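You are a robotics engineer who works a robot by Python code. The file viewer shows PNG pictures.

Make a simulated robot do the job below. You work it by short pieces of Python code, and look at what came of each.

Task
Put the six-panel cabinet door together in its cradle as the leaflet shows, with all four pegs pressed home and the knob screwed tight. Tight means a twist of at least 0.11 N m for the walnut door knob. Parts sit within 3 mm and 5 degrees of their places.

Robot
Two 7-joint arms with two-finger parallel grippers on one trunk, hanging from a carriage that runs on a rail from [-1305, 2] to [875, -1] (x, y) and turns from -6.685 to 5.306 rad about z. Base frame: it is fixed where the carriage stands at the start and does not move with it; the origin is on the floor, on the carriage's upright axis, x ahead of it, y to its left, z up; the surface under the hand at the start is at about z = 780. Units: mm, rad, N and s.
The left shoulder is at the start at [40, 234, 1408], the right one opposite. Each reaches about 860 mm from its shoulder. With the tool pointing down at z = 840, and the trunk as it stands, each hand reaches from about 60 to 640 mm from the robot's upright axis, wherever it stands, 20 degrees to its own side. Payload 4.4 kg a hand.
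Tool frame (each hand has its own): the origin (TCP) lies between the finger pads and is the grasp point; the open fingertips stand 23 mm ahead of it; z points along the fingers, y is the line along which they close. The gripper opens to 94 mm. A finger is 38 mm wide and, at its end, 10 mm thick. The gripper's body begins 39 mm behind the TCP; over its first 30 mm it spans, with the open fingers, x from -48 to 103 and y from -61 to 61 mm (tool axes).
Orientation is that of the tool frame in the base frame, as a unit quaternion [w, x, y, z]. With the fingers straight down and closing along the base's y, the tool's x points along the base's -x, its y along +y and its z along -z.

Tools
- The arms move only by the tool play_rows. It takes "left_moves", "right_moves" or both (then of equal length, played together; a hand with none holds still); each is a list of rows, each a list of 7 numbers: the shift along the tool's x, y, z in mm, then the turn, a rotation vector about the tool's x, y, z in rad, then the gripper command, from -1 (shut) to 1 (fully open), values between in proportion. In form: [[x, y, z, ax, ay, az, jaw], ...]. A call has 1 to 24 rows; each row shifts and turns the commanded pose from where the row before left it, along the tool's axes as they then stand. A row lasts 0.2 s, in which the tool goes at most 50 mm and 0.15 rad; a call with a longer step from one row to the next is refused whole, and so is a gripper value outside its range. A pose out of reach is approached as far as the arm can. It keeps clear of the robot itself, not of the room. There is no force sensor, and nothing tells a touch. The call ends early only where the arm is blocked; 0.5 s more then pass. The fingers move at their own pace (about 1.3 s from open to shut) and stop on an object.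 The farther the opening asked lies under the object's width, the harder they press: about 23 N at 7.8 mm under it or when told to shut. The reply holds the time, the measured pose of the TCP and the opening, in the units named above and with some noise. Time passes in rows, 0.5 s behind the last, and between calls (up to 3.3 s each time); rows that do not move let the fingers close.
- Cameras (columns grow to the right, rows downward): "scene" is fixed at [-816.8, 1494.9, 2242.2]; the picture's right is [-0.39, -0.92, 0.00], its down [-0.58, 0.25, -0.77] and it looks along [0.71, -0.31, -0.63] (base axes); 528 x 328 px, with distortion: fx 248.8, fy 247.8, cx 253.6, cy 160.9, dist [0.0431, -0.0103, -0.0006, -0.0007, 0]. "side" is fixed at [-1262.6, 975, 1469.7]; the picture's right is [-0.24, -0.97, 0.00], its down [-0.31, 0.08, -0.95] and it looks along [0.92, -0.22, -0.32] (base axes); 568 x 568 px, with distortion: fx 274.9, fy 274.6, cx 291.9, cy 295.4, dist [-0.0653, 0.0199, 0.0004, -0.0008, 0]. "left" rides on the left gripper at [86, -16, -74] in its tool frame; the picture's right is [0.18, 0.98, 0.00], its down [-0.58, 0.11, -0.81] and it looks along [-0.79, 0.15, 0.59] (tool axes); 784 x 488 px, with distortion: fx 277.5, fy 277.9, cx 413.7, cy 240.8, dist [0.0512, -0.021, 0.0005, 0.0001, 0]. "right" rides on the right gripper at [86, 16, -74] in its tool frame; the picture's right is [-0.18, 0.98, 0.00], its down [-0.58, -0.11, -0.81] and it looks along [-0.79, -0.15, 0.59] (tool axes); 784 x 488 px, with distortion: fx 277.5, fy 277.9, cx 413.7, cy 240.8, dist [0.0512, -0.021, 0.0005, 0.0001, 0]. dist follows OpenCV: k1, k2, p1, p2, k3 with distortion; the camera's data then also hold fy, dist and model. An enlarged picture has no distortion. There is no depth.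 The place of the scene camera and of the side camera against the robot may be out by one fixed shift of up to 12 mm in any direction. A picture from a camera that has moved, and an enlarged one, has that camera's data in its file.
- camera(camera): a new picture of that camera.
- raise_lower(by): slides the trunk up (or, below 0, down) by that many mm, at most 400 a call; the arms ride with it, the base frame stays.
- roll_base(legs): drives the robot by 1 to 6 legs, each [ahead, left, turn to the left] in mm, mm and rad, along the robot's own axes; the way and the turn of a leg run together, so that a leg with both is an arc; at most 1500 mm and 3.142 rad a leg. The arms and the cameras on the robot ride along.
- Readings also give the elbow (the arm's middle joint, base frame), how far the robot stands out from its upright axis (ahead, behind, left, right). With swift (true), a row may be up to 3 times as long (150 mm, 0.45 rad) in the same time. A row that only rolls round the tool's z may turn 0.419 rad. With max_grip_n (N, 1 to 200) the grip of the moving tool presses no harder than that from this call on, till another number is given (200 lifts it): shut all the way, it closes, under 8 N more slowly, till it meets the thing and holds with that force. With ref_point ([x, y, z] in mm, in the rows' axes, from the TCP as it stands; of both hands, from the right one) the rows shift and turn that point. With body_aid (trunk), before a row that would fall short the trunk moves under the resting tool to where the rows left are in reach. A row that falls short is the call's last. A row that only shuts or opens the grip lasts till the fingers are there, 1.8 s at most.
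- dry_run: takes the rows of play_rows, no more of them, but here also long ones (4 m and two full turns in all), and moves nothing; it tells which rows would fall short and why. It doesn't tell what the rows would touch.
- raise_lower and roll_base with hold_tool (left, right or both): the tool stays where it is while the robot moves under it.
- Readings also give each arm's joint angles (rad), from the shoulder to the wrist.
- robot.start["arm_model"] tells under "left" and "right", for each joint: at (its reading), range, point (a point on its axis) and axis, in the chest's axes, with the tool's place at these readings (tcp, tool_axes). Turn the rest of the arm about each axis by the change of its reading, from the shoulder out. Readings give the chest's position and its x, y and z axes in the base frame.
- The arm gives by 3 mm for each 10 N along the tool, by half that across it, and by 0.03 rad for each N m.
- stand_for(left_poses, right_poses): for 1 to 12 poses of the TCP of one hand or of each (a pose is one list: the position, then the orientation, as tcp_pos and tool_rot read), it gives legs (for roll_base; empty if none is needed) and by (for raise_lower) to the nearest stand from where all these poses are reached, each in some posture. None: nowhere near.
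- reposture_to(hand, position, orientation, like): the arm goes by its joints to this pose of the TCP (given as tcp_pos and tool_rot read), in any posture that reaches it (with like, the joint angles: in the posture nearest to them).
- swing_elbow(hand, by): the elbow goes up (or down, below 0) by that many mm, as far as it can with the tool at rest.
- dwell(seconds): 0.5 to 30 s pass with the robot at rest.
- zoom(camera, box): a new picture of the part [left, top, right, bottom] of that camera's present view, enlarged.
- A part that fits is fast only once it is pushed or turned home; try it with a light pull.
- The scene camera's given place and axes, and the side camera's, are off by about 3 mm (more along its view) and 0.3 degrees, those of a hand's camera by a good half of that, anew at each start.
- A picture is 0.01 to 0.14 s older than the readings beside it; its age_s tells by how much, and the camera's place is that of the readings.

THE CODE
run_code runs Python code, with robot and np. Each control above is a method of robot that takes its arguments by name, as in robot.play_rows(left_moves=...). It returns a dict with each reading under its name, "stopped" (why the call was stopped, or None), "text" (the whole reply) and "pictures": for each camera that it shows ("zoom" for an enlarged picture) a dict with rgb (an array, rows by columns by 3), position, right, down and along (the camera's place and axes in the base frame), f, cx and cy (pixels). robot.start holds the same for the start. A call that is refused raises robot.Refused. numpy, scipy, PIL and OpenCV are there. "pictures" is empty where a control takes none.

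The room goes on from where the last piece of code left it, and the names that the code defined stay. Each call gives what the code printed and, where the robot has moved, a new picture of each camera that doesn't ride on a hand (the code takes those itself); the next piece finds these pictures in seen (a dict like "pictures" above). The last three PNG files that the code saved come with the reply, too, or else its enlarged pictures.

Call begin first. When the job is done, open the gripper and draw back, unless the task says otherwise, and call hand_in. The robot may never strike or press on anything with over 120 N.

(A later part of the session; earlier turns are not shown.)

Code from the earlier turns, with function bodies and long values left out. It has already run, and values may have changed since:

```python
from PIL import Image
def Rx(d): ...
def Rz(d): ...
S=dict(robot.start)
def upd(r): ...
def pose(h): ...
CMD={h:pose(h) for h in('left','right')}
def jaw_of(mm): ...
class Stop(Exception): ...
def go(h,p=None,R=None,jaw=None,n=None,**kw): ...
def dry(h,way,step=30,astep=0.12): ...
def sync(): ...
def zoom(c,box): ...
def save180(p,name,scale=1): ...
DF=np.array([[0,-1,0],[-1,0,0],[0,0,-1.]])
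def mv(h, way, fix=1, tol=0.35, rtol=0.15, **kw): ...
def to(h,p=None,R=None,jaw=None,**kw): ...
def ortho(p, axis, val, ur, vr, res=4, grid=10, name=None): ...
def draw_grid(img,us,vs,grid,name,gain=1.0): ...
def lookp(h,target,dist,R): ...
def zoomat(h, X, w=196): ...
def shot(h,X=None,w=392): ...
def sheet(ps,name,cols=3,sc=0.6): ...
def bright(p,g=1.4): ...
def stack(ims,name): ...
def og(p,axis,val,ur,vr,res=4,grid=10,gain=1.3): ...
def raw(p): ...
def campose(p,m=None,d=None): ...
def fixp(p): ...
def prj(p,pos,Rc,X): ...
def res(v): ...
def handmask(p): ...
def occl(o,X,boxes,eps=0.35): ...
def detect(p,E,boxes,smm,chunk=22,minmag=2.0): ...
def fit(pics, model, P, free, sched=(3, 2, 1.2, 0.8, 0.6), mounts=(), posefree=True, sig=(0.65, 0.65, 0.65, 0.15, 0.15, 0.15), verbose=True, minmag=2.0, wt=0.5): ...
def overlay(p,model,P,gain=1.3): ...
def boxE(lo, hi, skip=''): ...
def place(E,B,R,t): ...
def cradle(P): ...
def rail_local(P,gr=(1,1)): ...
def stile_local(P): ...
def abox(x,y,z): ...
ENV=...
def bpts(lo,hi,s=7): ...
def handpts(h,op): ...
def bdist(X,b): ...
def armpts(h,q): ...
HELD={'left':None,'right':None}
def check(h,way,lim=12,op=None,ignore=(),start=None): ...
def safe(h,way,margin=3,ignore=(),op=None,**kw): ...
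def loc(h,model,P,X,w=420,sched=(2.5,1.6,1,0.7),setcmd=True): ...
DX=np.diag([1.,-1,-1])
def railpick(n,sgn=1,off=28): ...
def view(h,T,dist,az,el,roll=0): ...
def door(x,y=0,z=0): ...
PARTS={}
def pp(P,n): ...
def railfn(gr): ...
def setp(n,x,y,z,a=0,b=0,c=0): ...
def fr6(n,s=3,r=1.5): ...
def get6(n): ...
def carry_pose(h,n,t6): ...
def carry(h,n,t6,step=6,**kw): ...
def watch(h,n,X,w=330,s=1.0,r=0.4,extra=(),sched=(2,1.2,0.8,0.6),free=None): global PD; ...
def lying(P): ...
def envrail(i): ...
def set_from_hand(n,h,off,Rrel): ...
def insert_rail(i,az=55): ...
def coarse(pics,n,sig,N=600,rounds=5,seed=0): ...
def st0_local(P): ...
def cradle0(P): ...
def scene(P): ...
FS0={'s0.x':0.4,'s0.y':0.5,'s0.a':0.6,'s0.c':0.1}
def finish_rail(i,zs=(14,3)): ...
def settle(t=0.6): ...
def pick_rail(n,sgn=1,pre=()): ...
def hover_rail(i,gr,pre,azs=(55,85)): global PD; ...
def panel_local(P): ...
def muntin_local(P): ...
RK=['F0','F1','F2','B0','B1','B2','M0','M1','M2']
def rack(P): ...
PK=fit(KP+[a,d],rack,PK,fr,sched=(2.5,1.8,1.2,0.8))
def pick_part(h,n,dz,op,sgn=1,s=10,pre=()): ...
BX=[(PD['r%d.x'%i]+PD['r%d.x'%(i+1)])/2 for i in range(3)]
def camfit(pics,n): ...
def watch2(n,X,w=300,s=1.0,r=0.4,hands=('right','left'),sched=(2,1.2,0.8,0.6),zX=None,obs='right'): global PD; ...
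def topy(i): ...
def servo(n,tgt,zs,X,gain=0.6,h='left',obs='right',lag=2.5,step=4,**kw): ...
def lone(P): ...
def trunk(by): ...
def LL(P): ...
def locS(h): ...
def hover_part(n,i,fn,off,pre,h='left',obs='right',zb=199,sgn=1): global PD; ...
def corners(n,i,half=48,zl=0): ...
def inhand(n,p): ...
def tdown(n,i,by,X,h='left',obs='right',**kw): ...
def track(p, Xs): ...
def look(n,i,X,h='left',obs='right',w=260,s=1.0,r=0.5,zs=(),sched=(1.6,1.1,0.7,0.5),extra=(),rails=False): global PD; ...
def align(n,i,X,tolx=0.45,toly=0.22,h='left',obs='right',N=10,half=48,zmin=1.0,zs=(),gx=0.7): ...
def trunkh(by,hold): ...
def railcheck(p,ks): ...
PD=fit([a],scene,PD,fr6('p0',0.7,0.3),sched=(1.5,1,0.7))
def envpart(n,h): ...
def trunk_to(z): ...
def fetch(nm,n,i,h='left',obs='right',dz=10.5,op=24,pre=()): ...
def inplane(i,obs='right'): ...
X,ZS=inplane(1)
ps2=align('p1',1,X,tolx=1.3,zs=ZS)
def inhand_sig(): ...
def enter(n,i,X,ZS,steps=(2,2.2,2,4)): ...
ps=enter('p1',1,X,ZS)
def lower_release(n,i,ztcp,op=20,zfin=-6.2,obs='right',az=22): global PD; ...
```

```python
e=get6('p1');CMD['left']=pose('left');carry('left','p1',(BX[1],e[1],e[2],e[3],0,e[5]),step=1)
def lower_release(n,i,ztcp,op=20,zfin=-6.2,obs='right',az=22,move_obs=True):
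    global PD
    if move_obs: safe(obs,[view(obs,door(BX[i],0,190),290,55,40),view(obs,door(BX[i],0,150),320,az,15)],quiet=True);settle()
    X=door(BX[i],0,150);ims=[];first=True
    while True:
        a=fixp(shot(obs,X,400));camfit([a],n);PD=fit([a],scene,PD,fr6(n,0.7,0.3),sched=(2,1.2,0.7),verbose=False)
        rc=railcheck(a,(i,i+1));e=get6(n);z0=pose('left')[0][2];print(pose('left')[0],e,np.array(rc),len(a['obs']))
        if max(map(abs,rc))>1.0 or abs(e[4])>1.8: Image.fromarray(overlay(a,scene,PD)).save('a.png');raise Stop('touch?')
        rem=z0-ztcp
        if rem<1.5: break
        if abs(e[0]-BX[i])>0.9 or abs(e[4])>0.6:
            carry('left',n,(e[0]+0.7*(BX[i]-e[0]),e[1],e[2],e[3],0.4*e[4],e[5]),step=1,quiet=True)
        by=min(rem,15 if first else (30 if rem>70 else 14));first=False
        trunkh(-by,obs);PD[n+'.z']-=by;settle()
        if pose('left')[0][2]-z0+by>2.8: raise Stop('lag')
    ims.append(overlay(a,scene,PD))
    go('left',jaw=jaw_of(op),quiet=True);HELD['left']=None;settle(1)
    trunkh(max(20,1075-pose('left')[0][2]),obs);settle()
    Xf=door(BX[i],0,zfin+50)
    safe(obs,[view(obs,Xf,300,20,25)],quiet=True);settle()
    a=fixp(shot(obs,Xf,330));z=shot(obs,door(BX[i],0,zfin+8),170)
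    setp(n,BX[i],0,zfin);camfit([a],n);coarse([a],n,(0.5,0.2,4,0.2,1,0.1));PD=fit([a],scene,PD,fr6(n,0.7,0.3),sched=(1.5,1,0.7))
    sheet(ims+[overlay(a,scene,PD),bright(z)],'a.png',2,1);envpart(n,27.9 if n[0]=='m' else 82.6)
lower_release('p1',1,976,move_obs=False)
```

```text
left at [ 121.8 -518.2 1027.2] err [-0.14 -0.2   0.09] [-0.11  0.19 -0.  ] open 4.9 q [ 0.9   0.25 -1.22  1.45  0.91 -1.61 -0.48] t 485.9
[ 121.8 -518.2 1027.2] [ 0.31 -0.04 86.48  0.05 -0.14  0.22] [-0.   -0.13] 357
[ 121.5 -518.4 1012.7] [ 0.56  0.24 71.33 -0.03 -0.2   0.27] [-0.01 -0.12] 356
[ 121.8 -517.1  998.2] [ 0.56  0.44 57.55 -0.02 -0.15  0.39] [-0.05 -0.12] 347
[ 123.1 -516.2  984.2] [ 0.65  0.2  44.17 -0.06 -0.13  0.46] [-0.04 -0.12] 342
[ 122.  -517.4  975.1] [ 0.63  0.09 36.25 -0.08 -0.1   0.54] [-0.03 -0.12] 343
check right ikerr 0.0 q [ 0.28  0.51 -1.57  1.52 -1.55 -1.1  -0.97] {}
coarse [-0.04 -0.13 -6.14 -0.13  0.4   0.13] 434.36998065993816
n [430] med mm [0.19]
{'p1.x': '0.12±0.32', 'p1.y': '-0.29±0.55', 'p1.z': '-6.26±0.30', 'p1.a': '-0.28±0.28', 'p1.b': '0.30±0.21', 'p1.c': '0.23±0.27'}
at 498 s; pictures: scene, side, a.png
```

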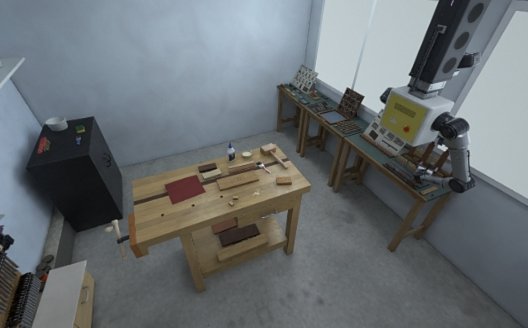

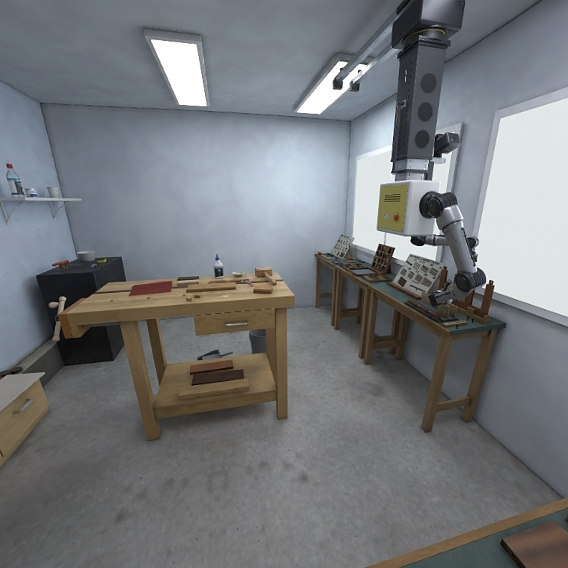

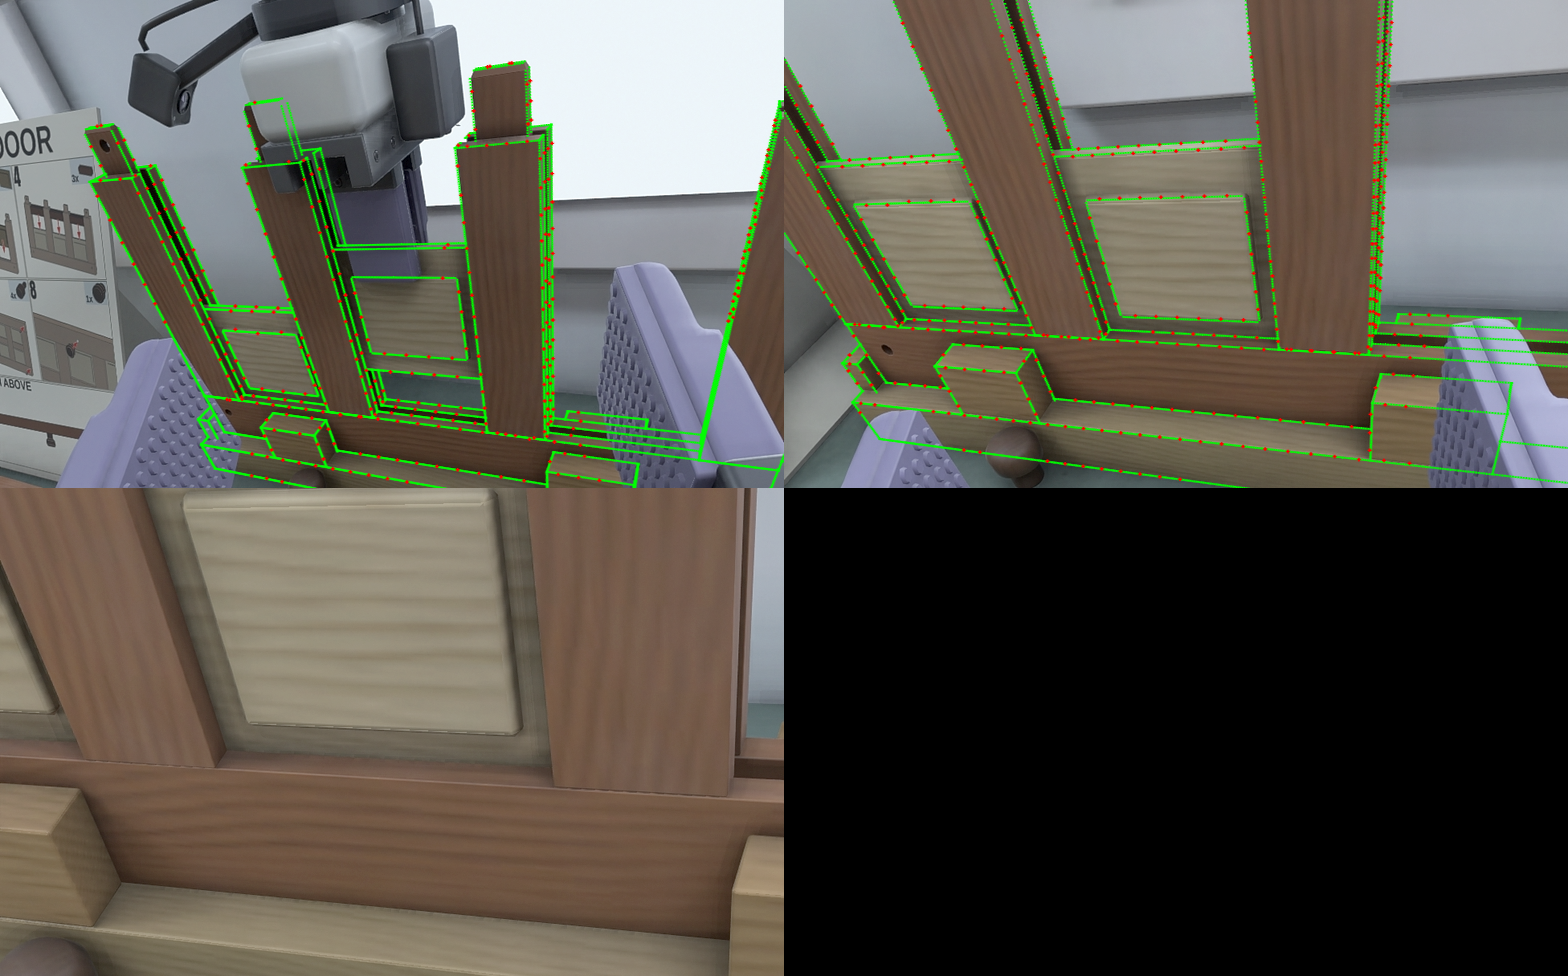

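```python
def refit_frame(views,extra={},show=False):
    global PD
    ps=[]
    for h,Tg,d,az,el,w in views:
        CMD[h]=pose(h);safe(h,[view(h,Tg,d,az,el)],quiet=True);settle();ps.append(fixp(shot(h,Tg,w)))
    fit(ps,scene,PD,{},sched=(2.5,1.5,1),verbose=False);fr=dict(FS0);fr.update(extra)
    for i in range(4): fr.update({'r%d.x'%i:0.4,'r%d.y'%i:0.4,'r%d.z'%i:0.15,'r%d.a'%i:0.3,'r%d.b'%i:0.3,'r%d.c'%i:0.3})
    PD=fit(ps,scene,PD,fr,sched=(1.5,1,0.6),verbose=False)
    for n in PARTS: print(n,get6(n))
    for i in range(3): BX[i]=float(np.mean([PD['r%d.x'%k]+np.radians(PD['r%d.b'%k])*167 for k in(i,i+1)]))
    print('BX',np.array(BX),'med',[round(float(np.median(abs((( prj(p,*campose(p)[:2],(lambda E,O:E[O[:,0].astype(int),0]+O[:,1:2]*(E[O[:,0].astype(int),1]-E[O[:,0].astype(int),0]))(scene(PD)[0],p['obs']))[0]-p['obs'][:,2:4])*p['obs'][:,4:6]).sum(1)*p['obs'][:,7]))),2) for p in ps])
    if show: sheet([overlay(x,scene,PD) for x in ps],'b.png',2,1)
    return ps
def pick_part(h,n,dz,op,sgn=1,s=10.5,pre=()):
    top=PK['fz']+(PK['mh'] if n[0]=='M' else PK['ph']);Rk=DX if sgn>0 else Rz(180)@DX
    pk=np.array([PK[n+'x']+sgn*s,PK[n+'y'],top+dz]);CMD[h]=pose(h)
    safe(h,list(pre)+[(pk+[0,0,110],Rk,jaw_of(op))],quiet=True);settle();CMD[h]=pose(h)
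    safe(h,[(pk+[0,0,22],Rk)],quiet=True);settle()
    check(h,[(pk,Rk)])
    for k in range(4):
        p=fixp(shot(h,pk,600));fit([p],rack,PK,{},sched=(2.5,1.6,1,0.7),verbose=False);e=p['tcpe']-pk;print('  over',e)
        if np.abs(e[:2]).max()<0.9: break
        go(h,CMD[h][0]-0.6*np.array([e[0],e[1],0]),n=2,quiet=True);settle(0.5)
    trunk(-e[2]);settle(0.5)
    go(h,jaw=-1,quiet=True)
    trunk(e[2]);settle(0.5);CMD[h]=pose(h)
    return pk,Rk,p
def fetch(nm,n,i,h='left',obs='right',dz=10.5,op=24,pre=()):
    mun=nm[0]=='M'
    pk,Rk,p=pick_part(h,nm,dz,op,pre=pre)
    print('opening',S[h+'_opening']);assert (20<S[h+'_opening']<23.5) if mun else (4<S[h+'_opening']<7)
    del ENV[nm];RK.remove(nm);Hh=PK['mh'] if mun else PK['ph']
    HELD[h]=bpts((-10-48.3,-11 if mun else -3,dz),(-10+48.3,11 if mun else 3,dz+Hh),5)
    safe(h,[(pk+[0,0,200 if mun else 130],Rk)],quiet=True)
    CMD[obs]=pose(obs);safe(obs,[view(obs,door(BX[i],0,180),270,50,22)],quiet=True)
    ps=hover_part(n,i,muntin_local if mun else panel_local,(-10.5,0,dz+Hh),[],h,obs)
    return ps
trunk_to(1497)
safe('left',[((200,-380,1120),DX)],quiet=True)
refit_frame([('right',door(-60,0,100),340,15,22,460),('right',door(-60,0,130),300,55,38,460)])
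safe('right',[((-200,-330,1090),Rz(30)@Rx(-75)@DF)],quiet=True)
r=upd(robot.roll_base(legs=[[0,-80,0]]));print(r['stopped'],S['robot x, y, heading']);settle();sync()
ps=fetch('F2','p2',2)
ps=servo('p2',(BX[2],0,0),(195,183,171),door(BX[2],0,185),gain=0.7)
X,ZS=inplane(2)
ps2=align('p2',2,X,tolx=1.0,zs=ZS)
sheet([overlay(x,scene,PD) for x in ps2]+[ps[0]],'a.png',2,1)
```

```text
check left ikerr 0.0 q [ 0.73  0.55 -1.25  2.03  0.87 -1.71 -0.23] {}
check right ikerr 0.0 q [ 0.2   0.64 -1.56  1.65 -1.61 -1.25 -0.96] {}
check right ikerr 0.0 q [ 0.85  0.96 -1.86  1.7  -2.08 -0.52 -0.13] {}
r0 [184.32   0.02   0.12   0.1    0.11   0.2 ]
r1 [61.64  0.15  0.11  0.1   0.01 -0.1 ]
r2 [-61.    -0.31   0.24   0.07  -0.01   0.14]
s0 [ 0.13  0.    0.   -0.64  0.    0.11]
r3 [-183.82   -0.13    0.16    0.1    -0.03    0.13]
p0 [122.1   -0.47  -6.2   -0.31   0.31  -0.18]
p1 [ 0.12 -0.29 -6.26 -0.28  0.3   0.23]
BX [ 123.16    0.33 -122.47] med [0.14, 0.13]
check right ikerr 0.0 q [ 0.52  1.27 -1.69  2.01 -1.53 -0.73 -0.7 ] {}
None [34.3, 0.4, -1.597]
check left ikerr 0.0 q [ 0.54  0.36 -1.42  1.8   0.59 -1.53 -0.16] {}
check left ikerr 0.0 q [ 0.48  0.3  -1.46  1.52  0.52 -1.31 -0.24] {}
check left ikerr 0.0 q [ 0.46  0.27 -1.46  1.43  0.51 -1.26 -0.26] {('finger', 'F2'): (9.0, [48.0, -308.0, 891.0])}
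  over [ 3.01  4.07 22.53]
  over [ 0.11  2.87 24.37]
  over [ 0.07 -0.08 24.02]
opening 5.1
check left ikerr 0.0 q [ 0.55  0.37 -1.41  1.85  0.6  -1.58 -0.14] {}
check right ikerr 0.0 q [ 0.68  0.83 -1.76  1.58 -2.04 -0.83 -0.24] {}
check left ikerr 0.0 q [ 0.94  0.15 -1.18  1.44  0.91 -1.72 -0.44] {}
left at [   3.2 -519.6 1142.9] err [ 0.91 -2.74  1.19] [ 0.   -0.11  0.  ] open 5.1 q [ 0.97  0.16 -1.24  1.4   0.95 -1.66 -0.43] t 527.4
init p2 [-121.56   -2.76  200.59    0.      0.      0.09]
coarse [-120.16   -2.87  200.59    0.61   -0.27    1.16] 593.8193536063909
n [333, 180] med mm [0.11, 0.13]
{'p2.x': '-120.77±0.28', 'p2.y': '-2.45±0.19', 'p2.z': '200.64±0.17', 'p2.a': '0.54±0.19', 'p2.b': '0.03±0.20', 'p2.c': '0.03±0.13'}
n [336, 173] med mm [0.11, 0.17]
{'p2.x': '-122.70±0.26', 'p2.y': '0.01±0.18', 'p2.z': '194.80±0.18', 'p2.a': '0.00±0.16', 'p2.b': '0.25±0.18', 'p2.c': '-0.01±0.11'}
n [336, 175] med mm [0.11, 0.16]
{'p2.x': '-121.88±0.30', 'p2.y': '0.68±0.19', 'p2.z': '181.69±0.20', 'p2.a': '-0.05±0.16', 'p2.b': '0.05±0.20', 'p2.c': '-0.07±0.12'}
n [326, 172] med mm [0.11, 0.13]
{'p2.x': '-121.87±0.29', 'p2.y': '0.80±0.18', 'p2.z': '171.70±0.19', 'p2.a': '-0.13±0.15', 'p2.b': '0.10±0.19', 'p2.c': '-0.01±0.11'}
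check right ikerr 0.0 q [ 1.4   0.77 -2.34  1.45 -2.59 -0.8   0.56] {}
p2 [-121.66    0.82  171.51   -0.37   -0.24    0.25] corners [[0.66, 1.59, 4.07], [0.96, 1.03, 3.74]] n [155, 225, 184]
    move [-0.57 -0.92  0.    0.    0.   -0.2 ]
p2 [-121.48    0.06  171.02   -0.49   -0.56    0.18] corners [[0.84, 0.78, 3.85], [1.14, 0.32, 2.98]] n [155, 225, 182]
    move [-0.69 -0.38  0.    0.    0.   -0.16]
p2 [-122.36   -0.44  170.6    -0.4    -0.58    0.08] corners [[-0.05, 0.19, 3.44], [0.25, -0.1, 2.55]] n [154, 220, 183]
at 535 s; pictures: scene, side, a.png
```

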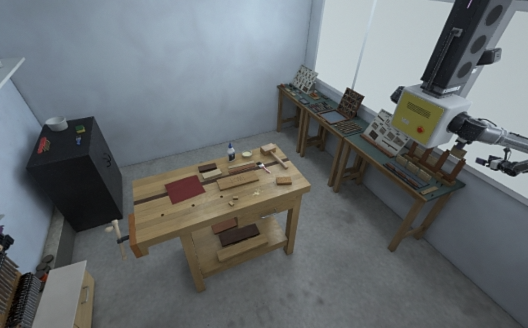

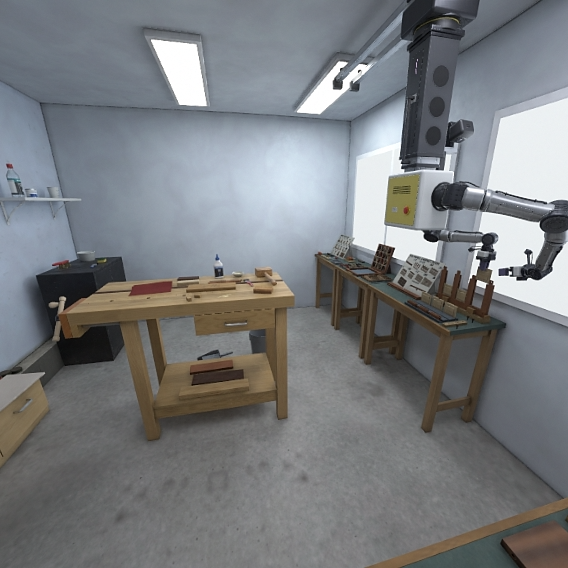

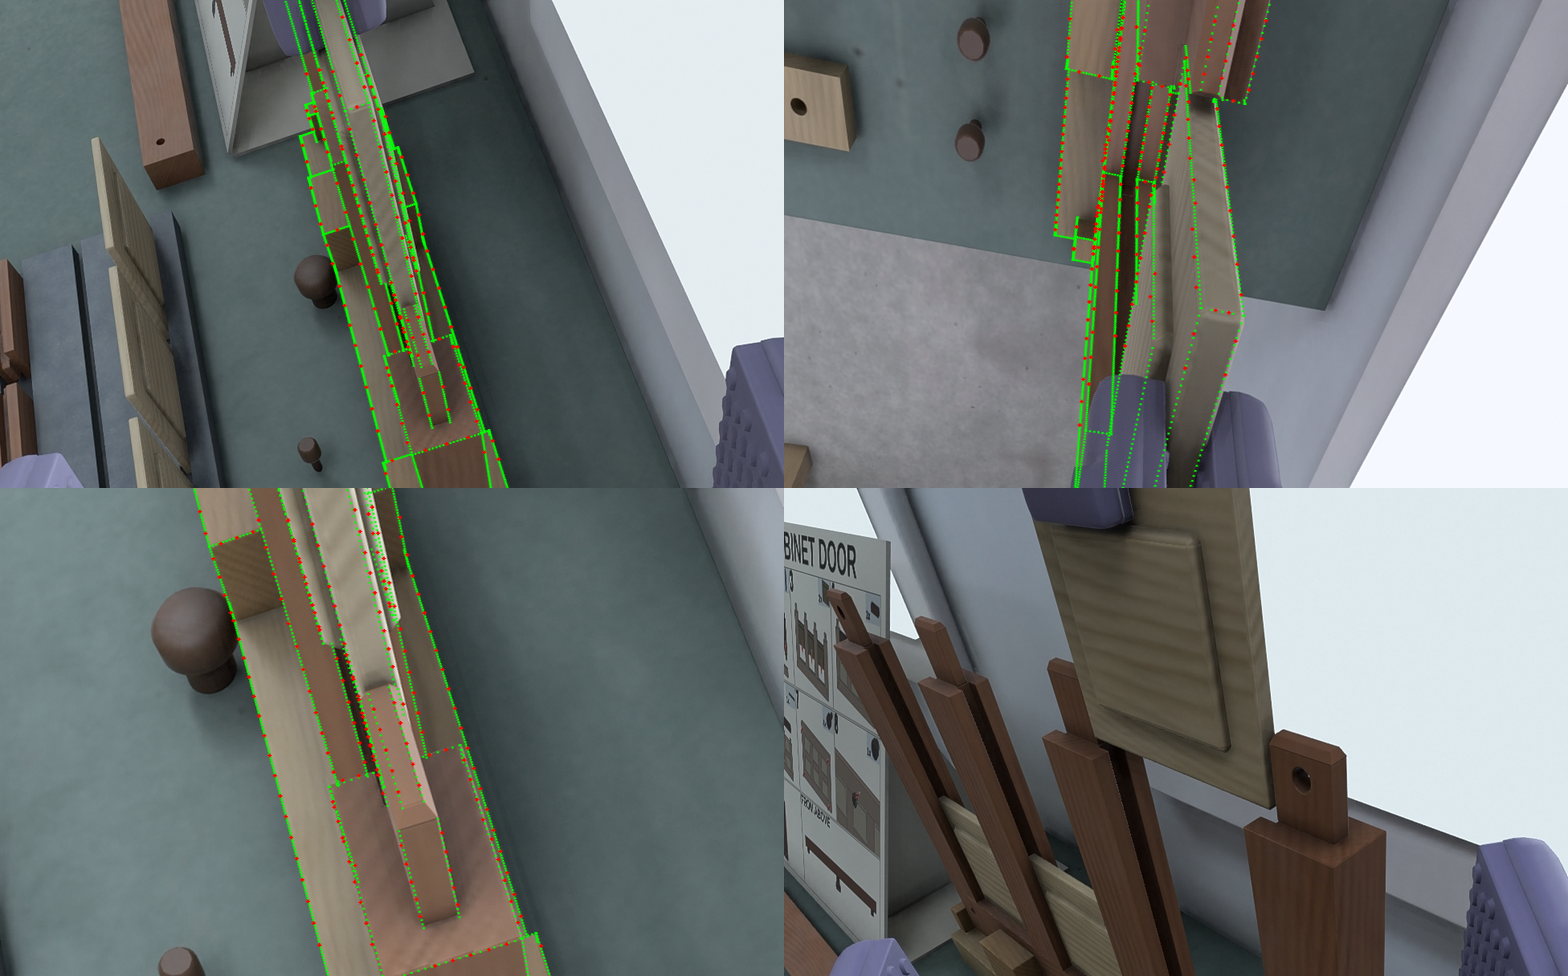

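```python
ps=enter('p2',2,X,ZS)
Image.open('a.png').save('b.png');print(inhand('p2',ps[1]))
lower_release('p2',2,964 if inhand('p2',ps[1])[0]<-8.5 else 976)
```

```text
p2 [-122.72   -0.35  168.46   -0.38   -0.11    0.04] corners [[-0.41, 0.24, 0.92], [-0.11, 0.02, 0.8]] n [152, 218, 185]
   lag -0.13 db -0.11 inhand [-9.51 -0.12 92.99  0.12 -0.2   0.05] [ 0.93  0.14 -1.26  1.35  0.9  -1.61 -0.44]
p2 [-122.39   -0.14  166.22   -0.41   -0.27    0.07] corners [[-0.07, 0.48, -1.19], [0.22, 0.2, -1.57]] n [154, 216, 184]
   lag -0.04 db -0.16 inhand [-9.72 -0.05 93.46  0.13 -0.04  0.03] [ 0.94  0.14 -1.28  1.36  0.91 -1.6  -0.44]
p2 [-122.32   -0.2   164.05   -0.41   -0.43    0.06] corners [[-0.01, 0.4, -3.23], [0.29, 0.15, -3.88]] n [152, 209, 185]
   lag -0.17 db -0.16 inhand [-9.33 -0.11 93.2   0.09  0.13  0.  ] [ 0.94  0.14 -1.28  1.35  0.91 -1.6  -0.44]
p2 [-122.21   -0.24  160.07   -0.42   -0.56    0.01] corners [[0.11, 0.32, -7.1], [0.4, 0.14, -7.97]] n [153, 208, 186]
   lag 0.02 db -0.13 inhand [-9.03 -0.15 92.98  0.09  0.22 -0.02] [ 0.94  0.14 -1.28  1.35  0.91 -1.6  -0.44]
[-9.03 -0.15 92.98  0.09  0.22 -0.02]
check right ikerr 0.0 q [ 0.2   0.68 -1.47  1.64 -1.8  -1.14 -0.83] {}
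[  -0.2 -517.2 1103.6] [-122.83   -0.64  160.03   -0.33   -0.58   -0.09] [-0.    0.03] 360
[   2.2 -517.4 1089.1] [-122.75   -0.57  145.5    -0.22   -0.57   -0.12] [-0.01  0.02] 362
[   1.5 -517.1 1058.2] [-122.83   -0.54  115.8    -0.18   -0.51   -0.1 ] [-0.02  0.06] 344
[   0.8 -516.6 1028.4] [-123.2    -0.23   85.47   -0.18   -0.54    0.06] [-0.01  0.11] 334
[   0.3 -517.3 1014.9] [-123.12   -0.26   72.06   -0.19   -0.53    0.17] [-0.02  0.12] 333
[   0.  -516.5  999.7] [-123.22    0.04   57.67   -0.25   -0.56    0.26] [0.04 0.14] 327
[   1.1 -515.8  986.9] [-123.21    0.09   43.92   -0.26   -0.56    0.35] [0.08 0.18] 315
[   1.3 -516.8  971.9] [-123.14   -0.21   30.24   -0.33   -0.62    0.36] [-0.05  0.15] 310
[   2.1 -516.9  963.6] [-122.27    0.09   22.33   -0.35   -0.23    0.38] [0.08 0.17] 303
check right ikerr 0.0 q [ 0.21  0.59 -1.46  1.55 -1.64 -1.04 -0.89] {}
coarse [-122.66   -0.49   -5.94   -0.03    0.01    0.03] 433.97444768751205
n [397] med mm [0.13]
{'p2.x': '-122.51±0.32', 'p2.y': '-0.74±0.54', 'p2.z': '-6.13±0.31', 'p2.a': '-0.19±0.28', 'p2.b': '0.02±0.21', 'p2.c': '0.14±0.27'}
at 563 s; pictures: scene, side, b.png, a.png
```

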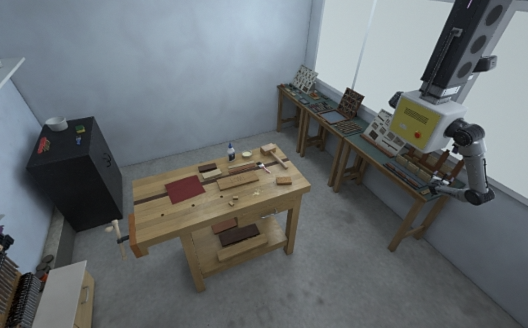

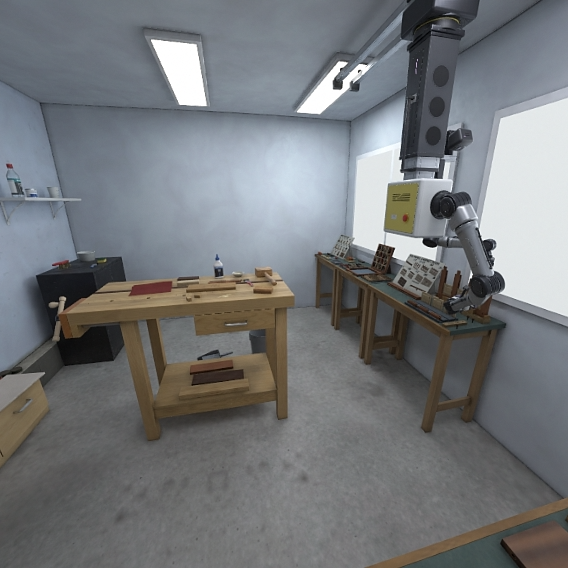

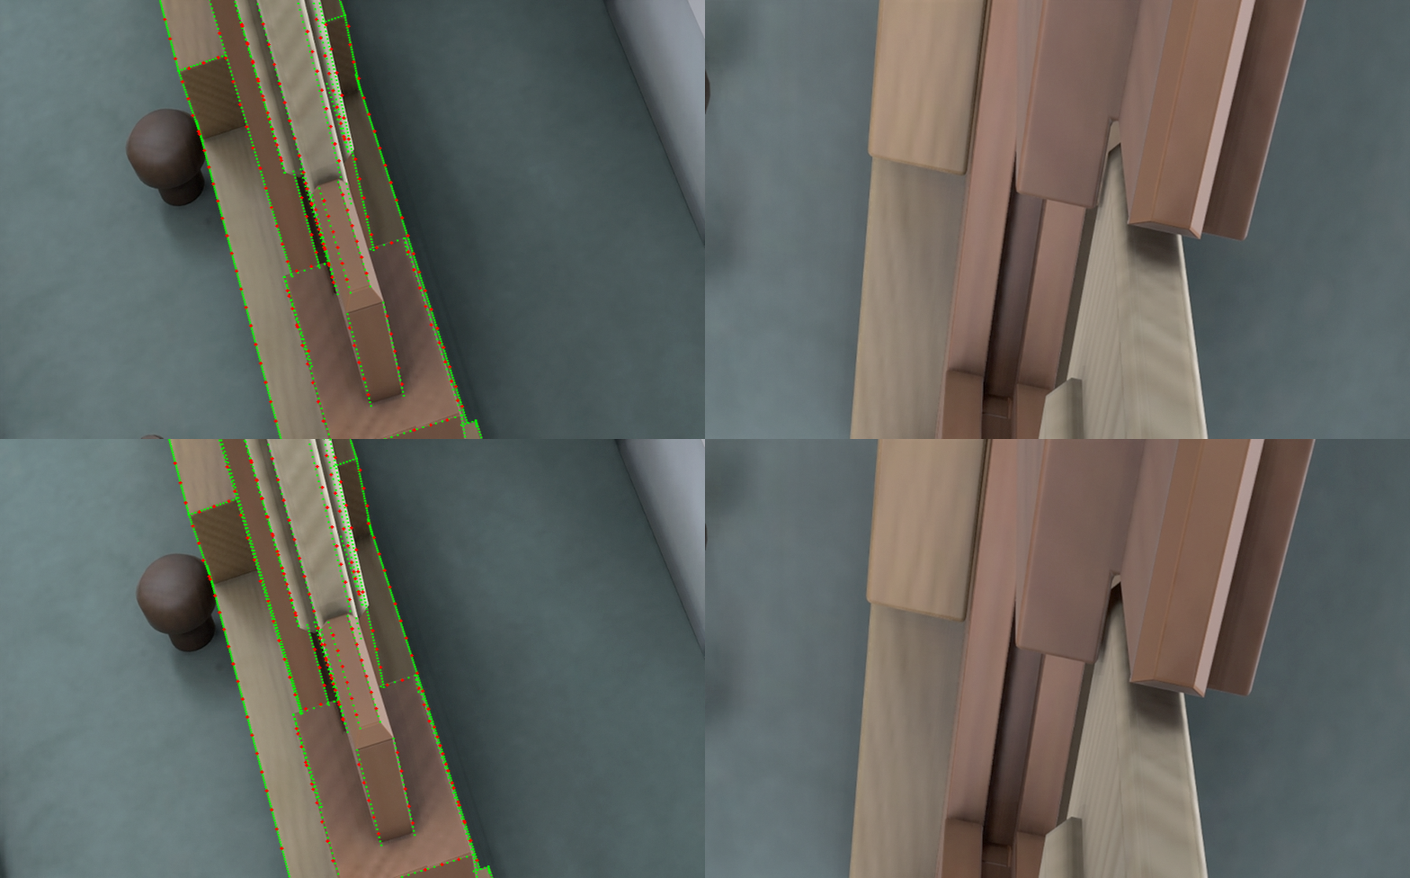

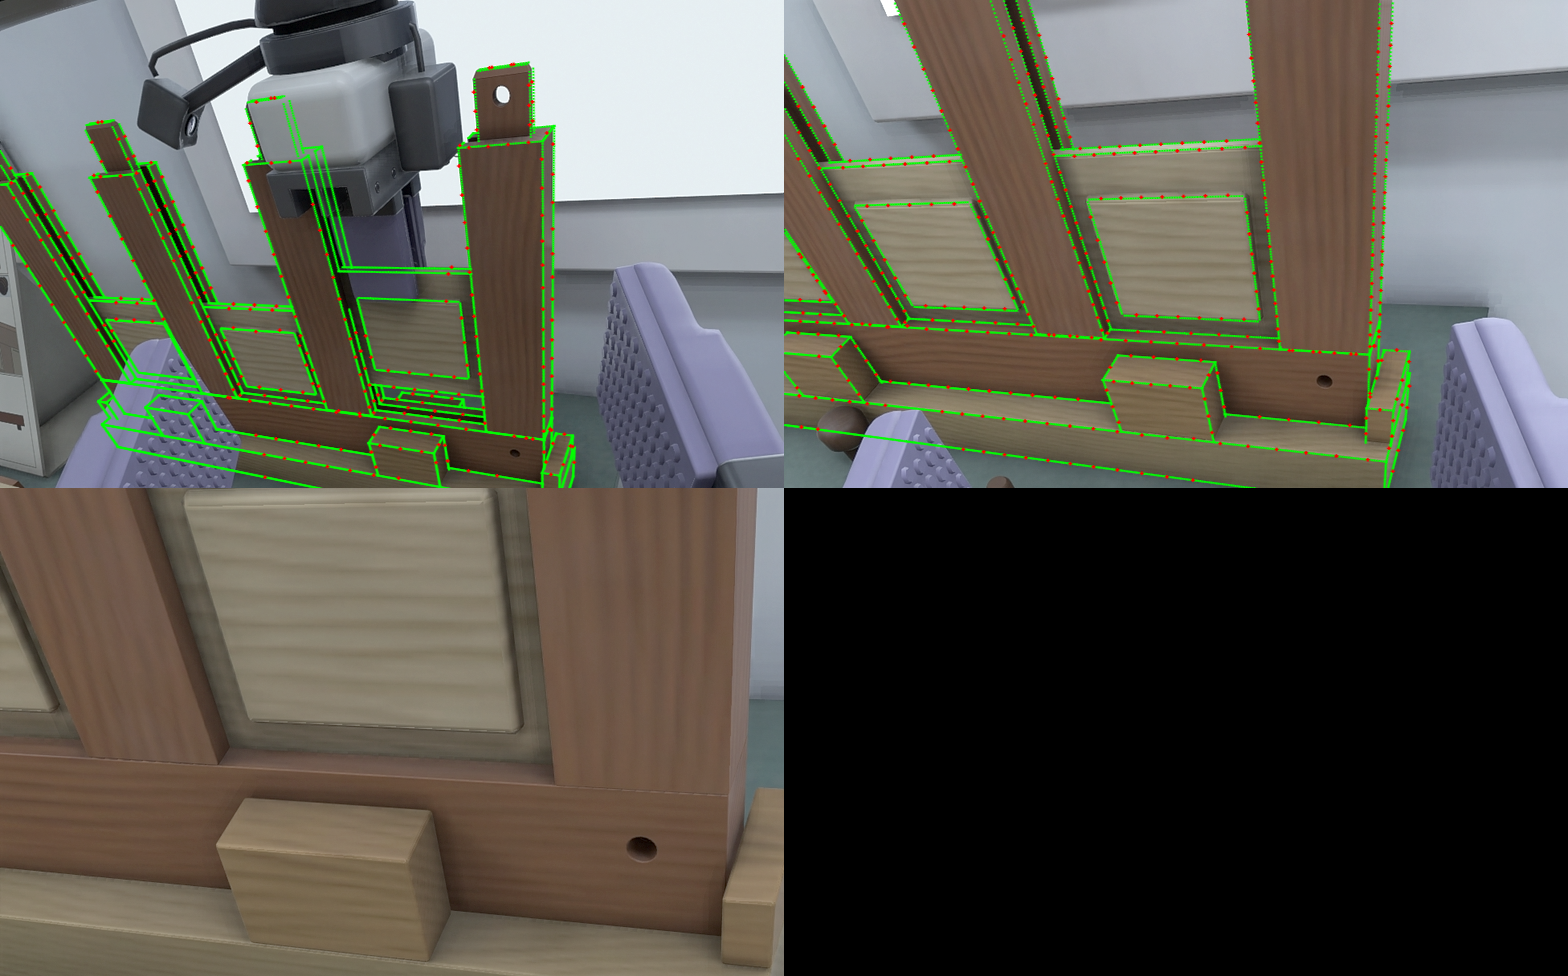

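```python
trunk_to(1497)
safe('left',[((60,-380,1120),DX)],quiet=True)
refit_frame([('right',door(-100,0,100),340,15,22,460),('right',door(-100,0,130),300,55,38,460)])
safe('right',[((-270,-330,1090),Rz(30)@Rx(-75)@DF)],quiet=True)
ps=fetch('M2','m2',2,dz=12,op=36)
ps=servo('m2',(BX[2],0,0),(190,178,171),door(BX[2],0,185),gain=0.7)
def front(i,obs='right'):
    safe(obs,[view(obs,door(BX[i],0,175),230,8,14)],quiet=True);settle()
    return door(BX[i],0,175),[door(BX[i]+42,0,170),door(BX[i]-42,0,170)]
X,ZS=front(2)
ps=look('m2',2,X,zs=ZS)
sheet([overlay(x,scene,PD) for x in ps],'a.png',2,1)
```

```text
check left ikerr 0.0 q [ 0.78  0.39 -1.31  1.94  0.87 -1.74 -0.16] {}
check right ikerr 0.0 q [ 0.12  0.55 -1.45  1.63 -1.65 -1.16 -1.03] {}
check right ikerr 0.0 q [ 0.77  0.91 -1.72  1.74 -2.   -0.42 -0.26] {}
r0 [184.31  -0.01   0.14   0.1    0.22   0.31]
r1 [61.61  0.07  0.13  0.11  0.08 -0.18]
r2 [-60.95  -0.39   0.23   0.08   0.02  -0.04]
s0 [ 0.08  0.06  0.   -0.98  0.    0.13]
r3 [-183.64   -0.03    0.17    0.2     0.06    0.3 ]
p0 [122.1   -0.47  -6.2   -0.31   0.31  -0.18]
p1 [ 0.12 -0.29 -6.26 -0.28  0.3   0.23]
p2 [-122.51   -0.74   -6.13   -0.19    0.02    0.14]
BX [ 123.39    0.48 -122.17] med [0.16, 0.16]
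check right ikerr 0.0 q [ 0.4   1.26 -1.54  2.03 -1.52 -0.69 -0.75] {}
check left ikerr 0.0 q [ 0.47  0.35 -1.54  1.74  0.48 -1.42 -0.08] {}
check left ikerr 0.0 q [ 0.41  0.27 -1.58  1.42  0.45 -1.19 -0.14] {}
check left ikerr 0.0 q [ 0.4   0.24 -1.57  1.33  0.44 -1.12 -0.17] {('finger', 'rack'): (7.1, [48.0, -252.0, 826.0]), ('finger', 'M2'): (7.0, [48.0, -252.0, 838.0])}
  over [-1.81 -0.63 23.67]
  over [ 0.21 -1.27 23.31]
  over [ 0.55 -0.29 23.2 ]
opening 21.4
check left ikerr 0.0 q [ 0.54  0.39 -1.5   2.01  0.57 -1.65  0.  ] {}
check right ikerr 0.0 q [ 0.61  0.84 -1.66  1.59 -2.11 -0.78 -0.22] {}
check left ikerr 0.0 q [ 0.92  0.15 -1.25  1.34  0.9  -1.6  -0.46] {}
left at [   5.1 -517.5 1089.9] err [ 2.51 -0.64  1.39] [-0.11  0.11 -0.  ] open 21.4 q [ 0.9   0.14 -1.25  1.32  0.88 -1.57 -0.48] t 588.7
init m2 [-119.84   -0.74  200.51   -0.11    0.11    0.09]
coarse [-120.68   -0.98  199.88    0.5    -0.05   -0.14] 903.8003893619973
n [318, 184] med mm [0.11, 0.16]
{'m2.x': '-120.46±0.27', 'm2.y': '-1.15±0.17', 'm2.z': '200.00±0.17', 'm2.a': '0.29±0.36', 'm2.b': '-0.11±0.20', 'm2.c': '0.07±0.15'}
n [311, 173] med mm [0.12, 0.16]
{'m2.x': '-121.23±0.24', 'm2.y': '-0.24±0.15', 'm2.z': '189.84±0.16', 'm2.a': '0.11±0.28', 'm2.b': '-0.10±0.19', 'm2.c': '0.13±0.14'}
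n [298, 149] med mm [0.12, 0.13]
{'m2.x': '-122.00±0.26', 'm2.y': '0.60±0.15', 'm2.z': '177.43±0.17', 'm2.a': '0.07±0.28', 'm2.b': '-0.05±0.19', 'm2.c': '0.16±0.14'}
n [288, 150] med mm [0.11, 0.14]
{'m2.x': '-122.10±0.26', 'm2.y': '0.47±0.15', 'm2.z': '171.37±0.17', 'm2.a': '-0.08±0.28', 'm2.b': '0.03±0.19', 'm2.c': '0.26±0.14'}
check right ikerr 0.0 q [ 0.18  0.37 -1.3   1.43 -1.71 -1.16 -0.99] {}
m2 [-122.      0.27  170.94   -0.14    0.      0.85] corners [[0.17, 1.6, 3.3], [0.16, 0.1, 3.39]] n [181, 196, 117, 166]
at 595 s; pictures: scene, side, a.png
```

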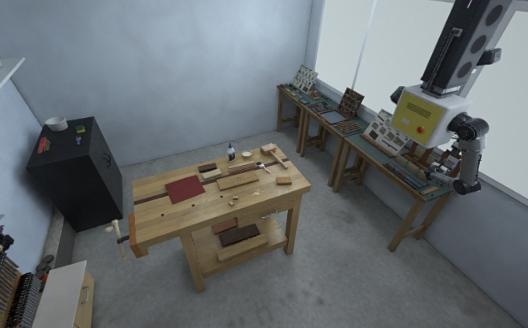

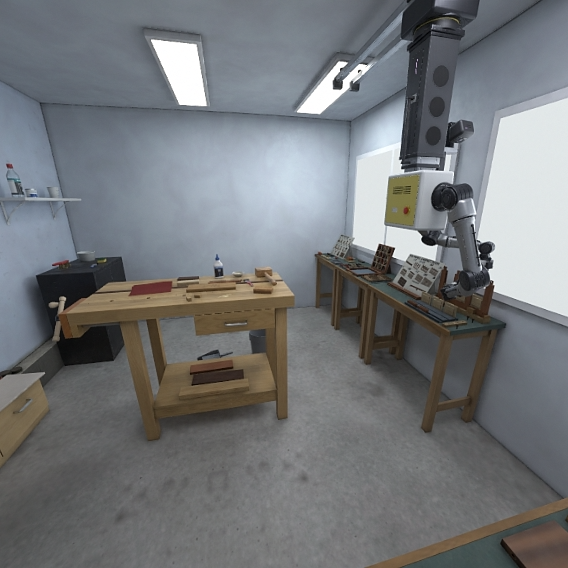

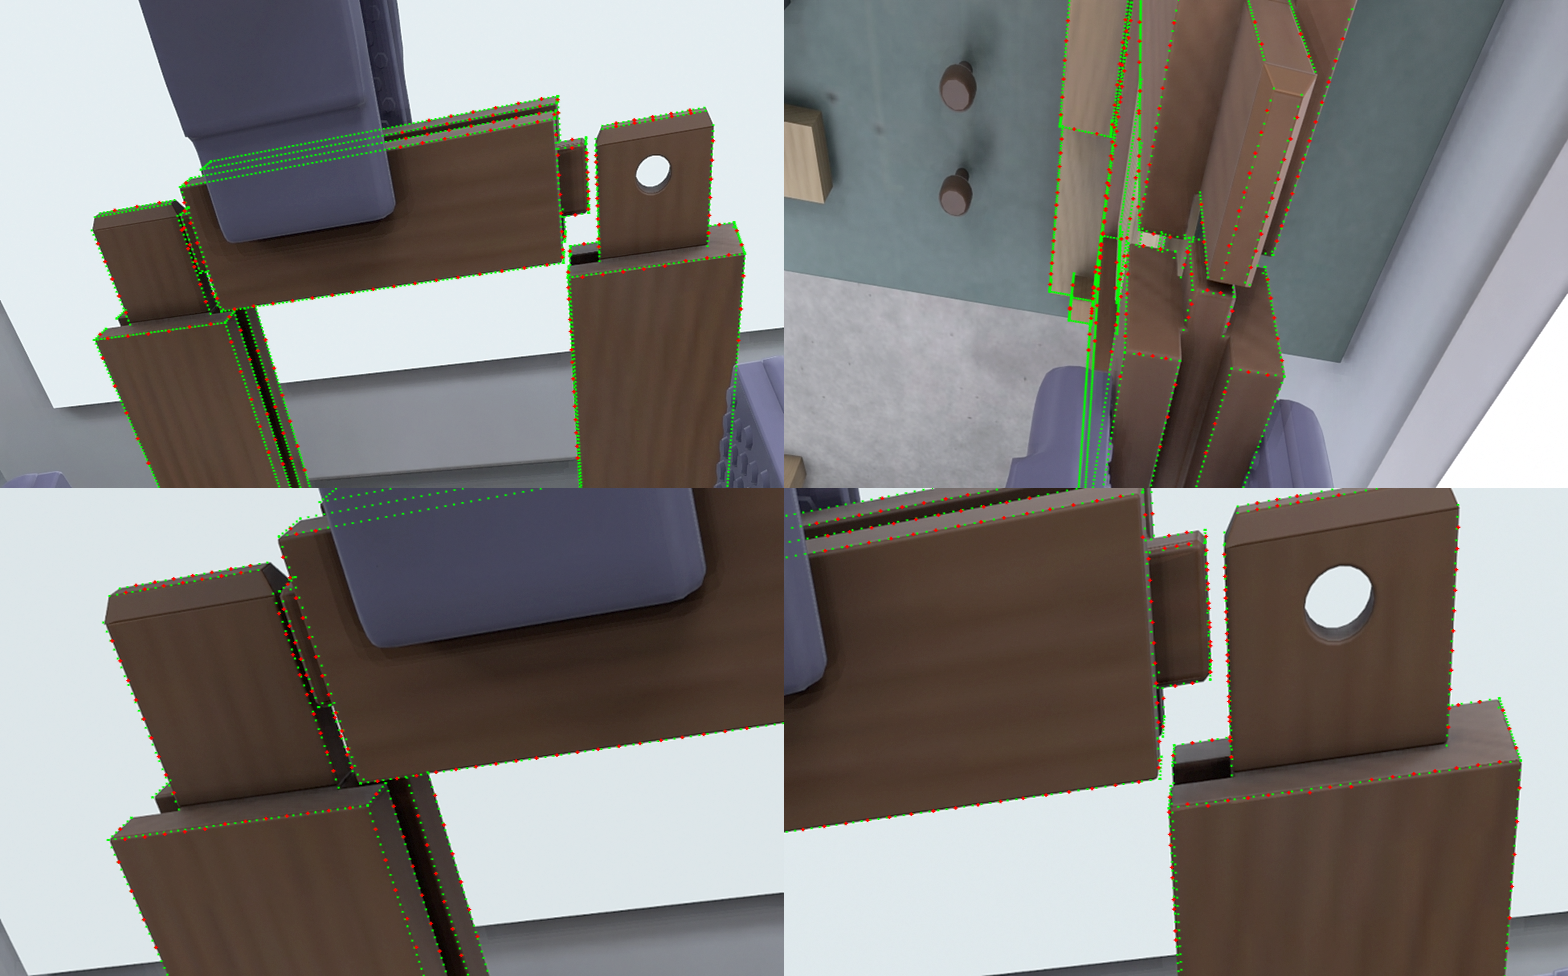

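```python
PD['m2.c']=0.26
ims=[]
for by in(2.2,2.2,1.8):
    e0=get6('m2');ps=tdown('m2',2,by,X,zs=ZS,r=0.3);e=get6('m2')
    if e[2]-e0[2]+by>0.9 or abs(e[4]-e0[4])>0.6: print('caught?');break
ims=[bright(ps[2]),bright(ps[3])]
X,ZS=inplane(2);ZS=[door(BX[2]-45,0,172)]
ps=look('m2',2,X,zs=ZS,r=0.8);ps=look('m2',2,X,zs=ZS,r=0.8)
sheet(ims+[overlay(x,scene,PD) for x in ps[1:]],'a.png',2,1)
```

```text
m2 [-122.04    0.45  168.87   -0.1    -0.01    0.65] corners [[0.14, 1.61, 1.23], [0.13, 0.43, 1.31]] n [178, 201, 113, 185]
   lag 0.13 db -0.01 inhand [-11.81   0.63  40.68   0.44   0.4   -0.71] [ 0.86  0.13 -1.27  1.26  0.84 -1.5  -0.5 ]
m2 [-121.99    0.24  166.75   -0.12   -0.04    0.97] corners [[0.18, 1.67, -0.85], [0.17, -0.04, -0.84]] n [174, 201, 114, 192]
   lag 0.08 db -0.04 inhand [-11.72   0.79  41.06   0.45   0.39  -1.02] [ 0.87  0.13 -1.28  1.26  0.86 -1.5  -0.49]
m2 [-122.06    0.14  165.18   -0.11   -0.      1.16] corners [[0.11, 1.72, -2.45], [0.11, -0.31, -2.37]] n [170, 205, 114, 191]
   lag 0.24 db 0.04 inhand [-11.69   0.9   40.49   0.42   0.39  -1.25] [ 0.87  0.13 -1.28  1.26  0.86 -1.5  -0.49]
check right ikerr 0.0 q [ 1.39  0.79 -2.31  1.47 -2.63 -0.78  0.59] {}
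m2 [-122.17    0.73  165.33    0.05    0.28    0.1 ] corners [[0.01, 1.42, -2.54], [-0.01, 1.17, -1.99]] n [97, 205, 144]
m2 [-122.24    0.79  165.38    0.1     0.34   -0.02] corners [[-0.06, 1.39, -2.54], [-0.07, 1.33, -1.9]] n [96, 204, 146]
at 602 s; pictures: scene, side, a.png
```

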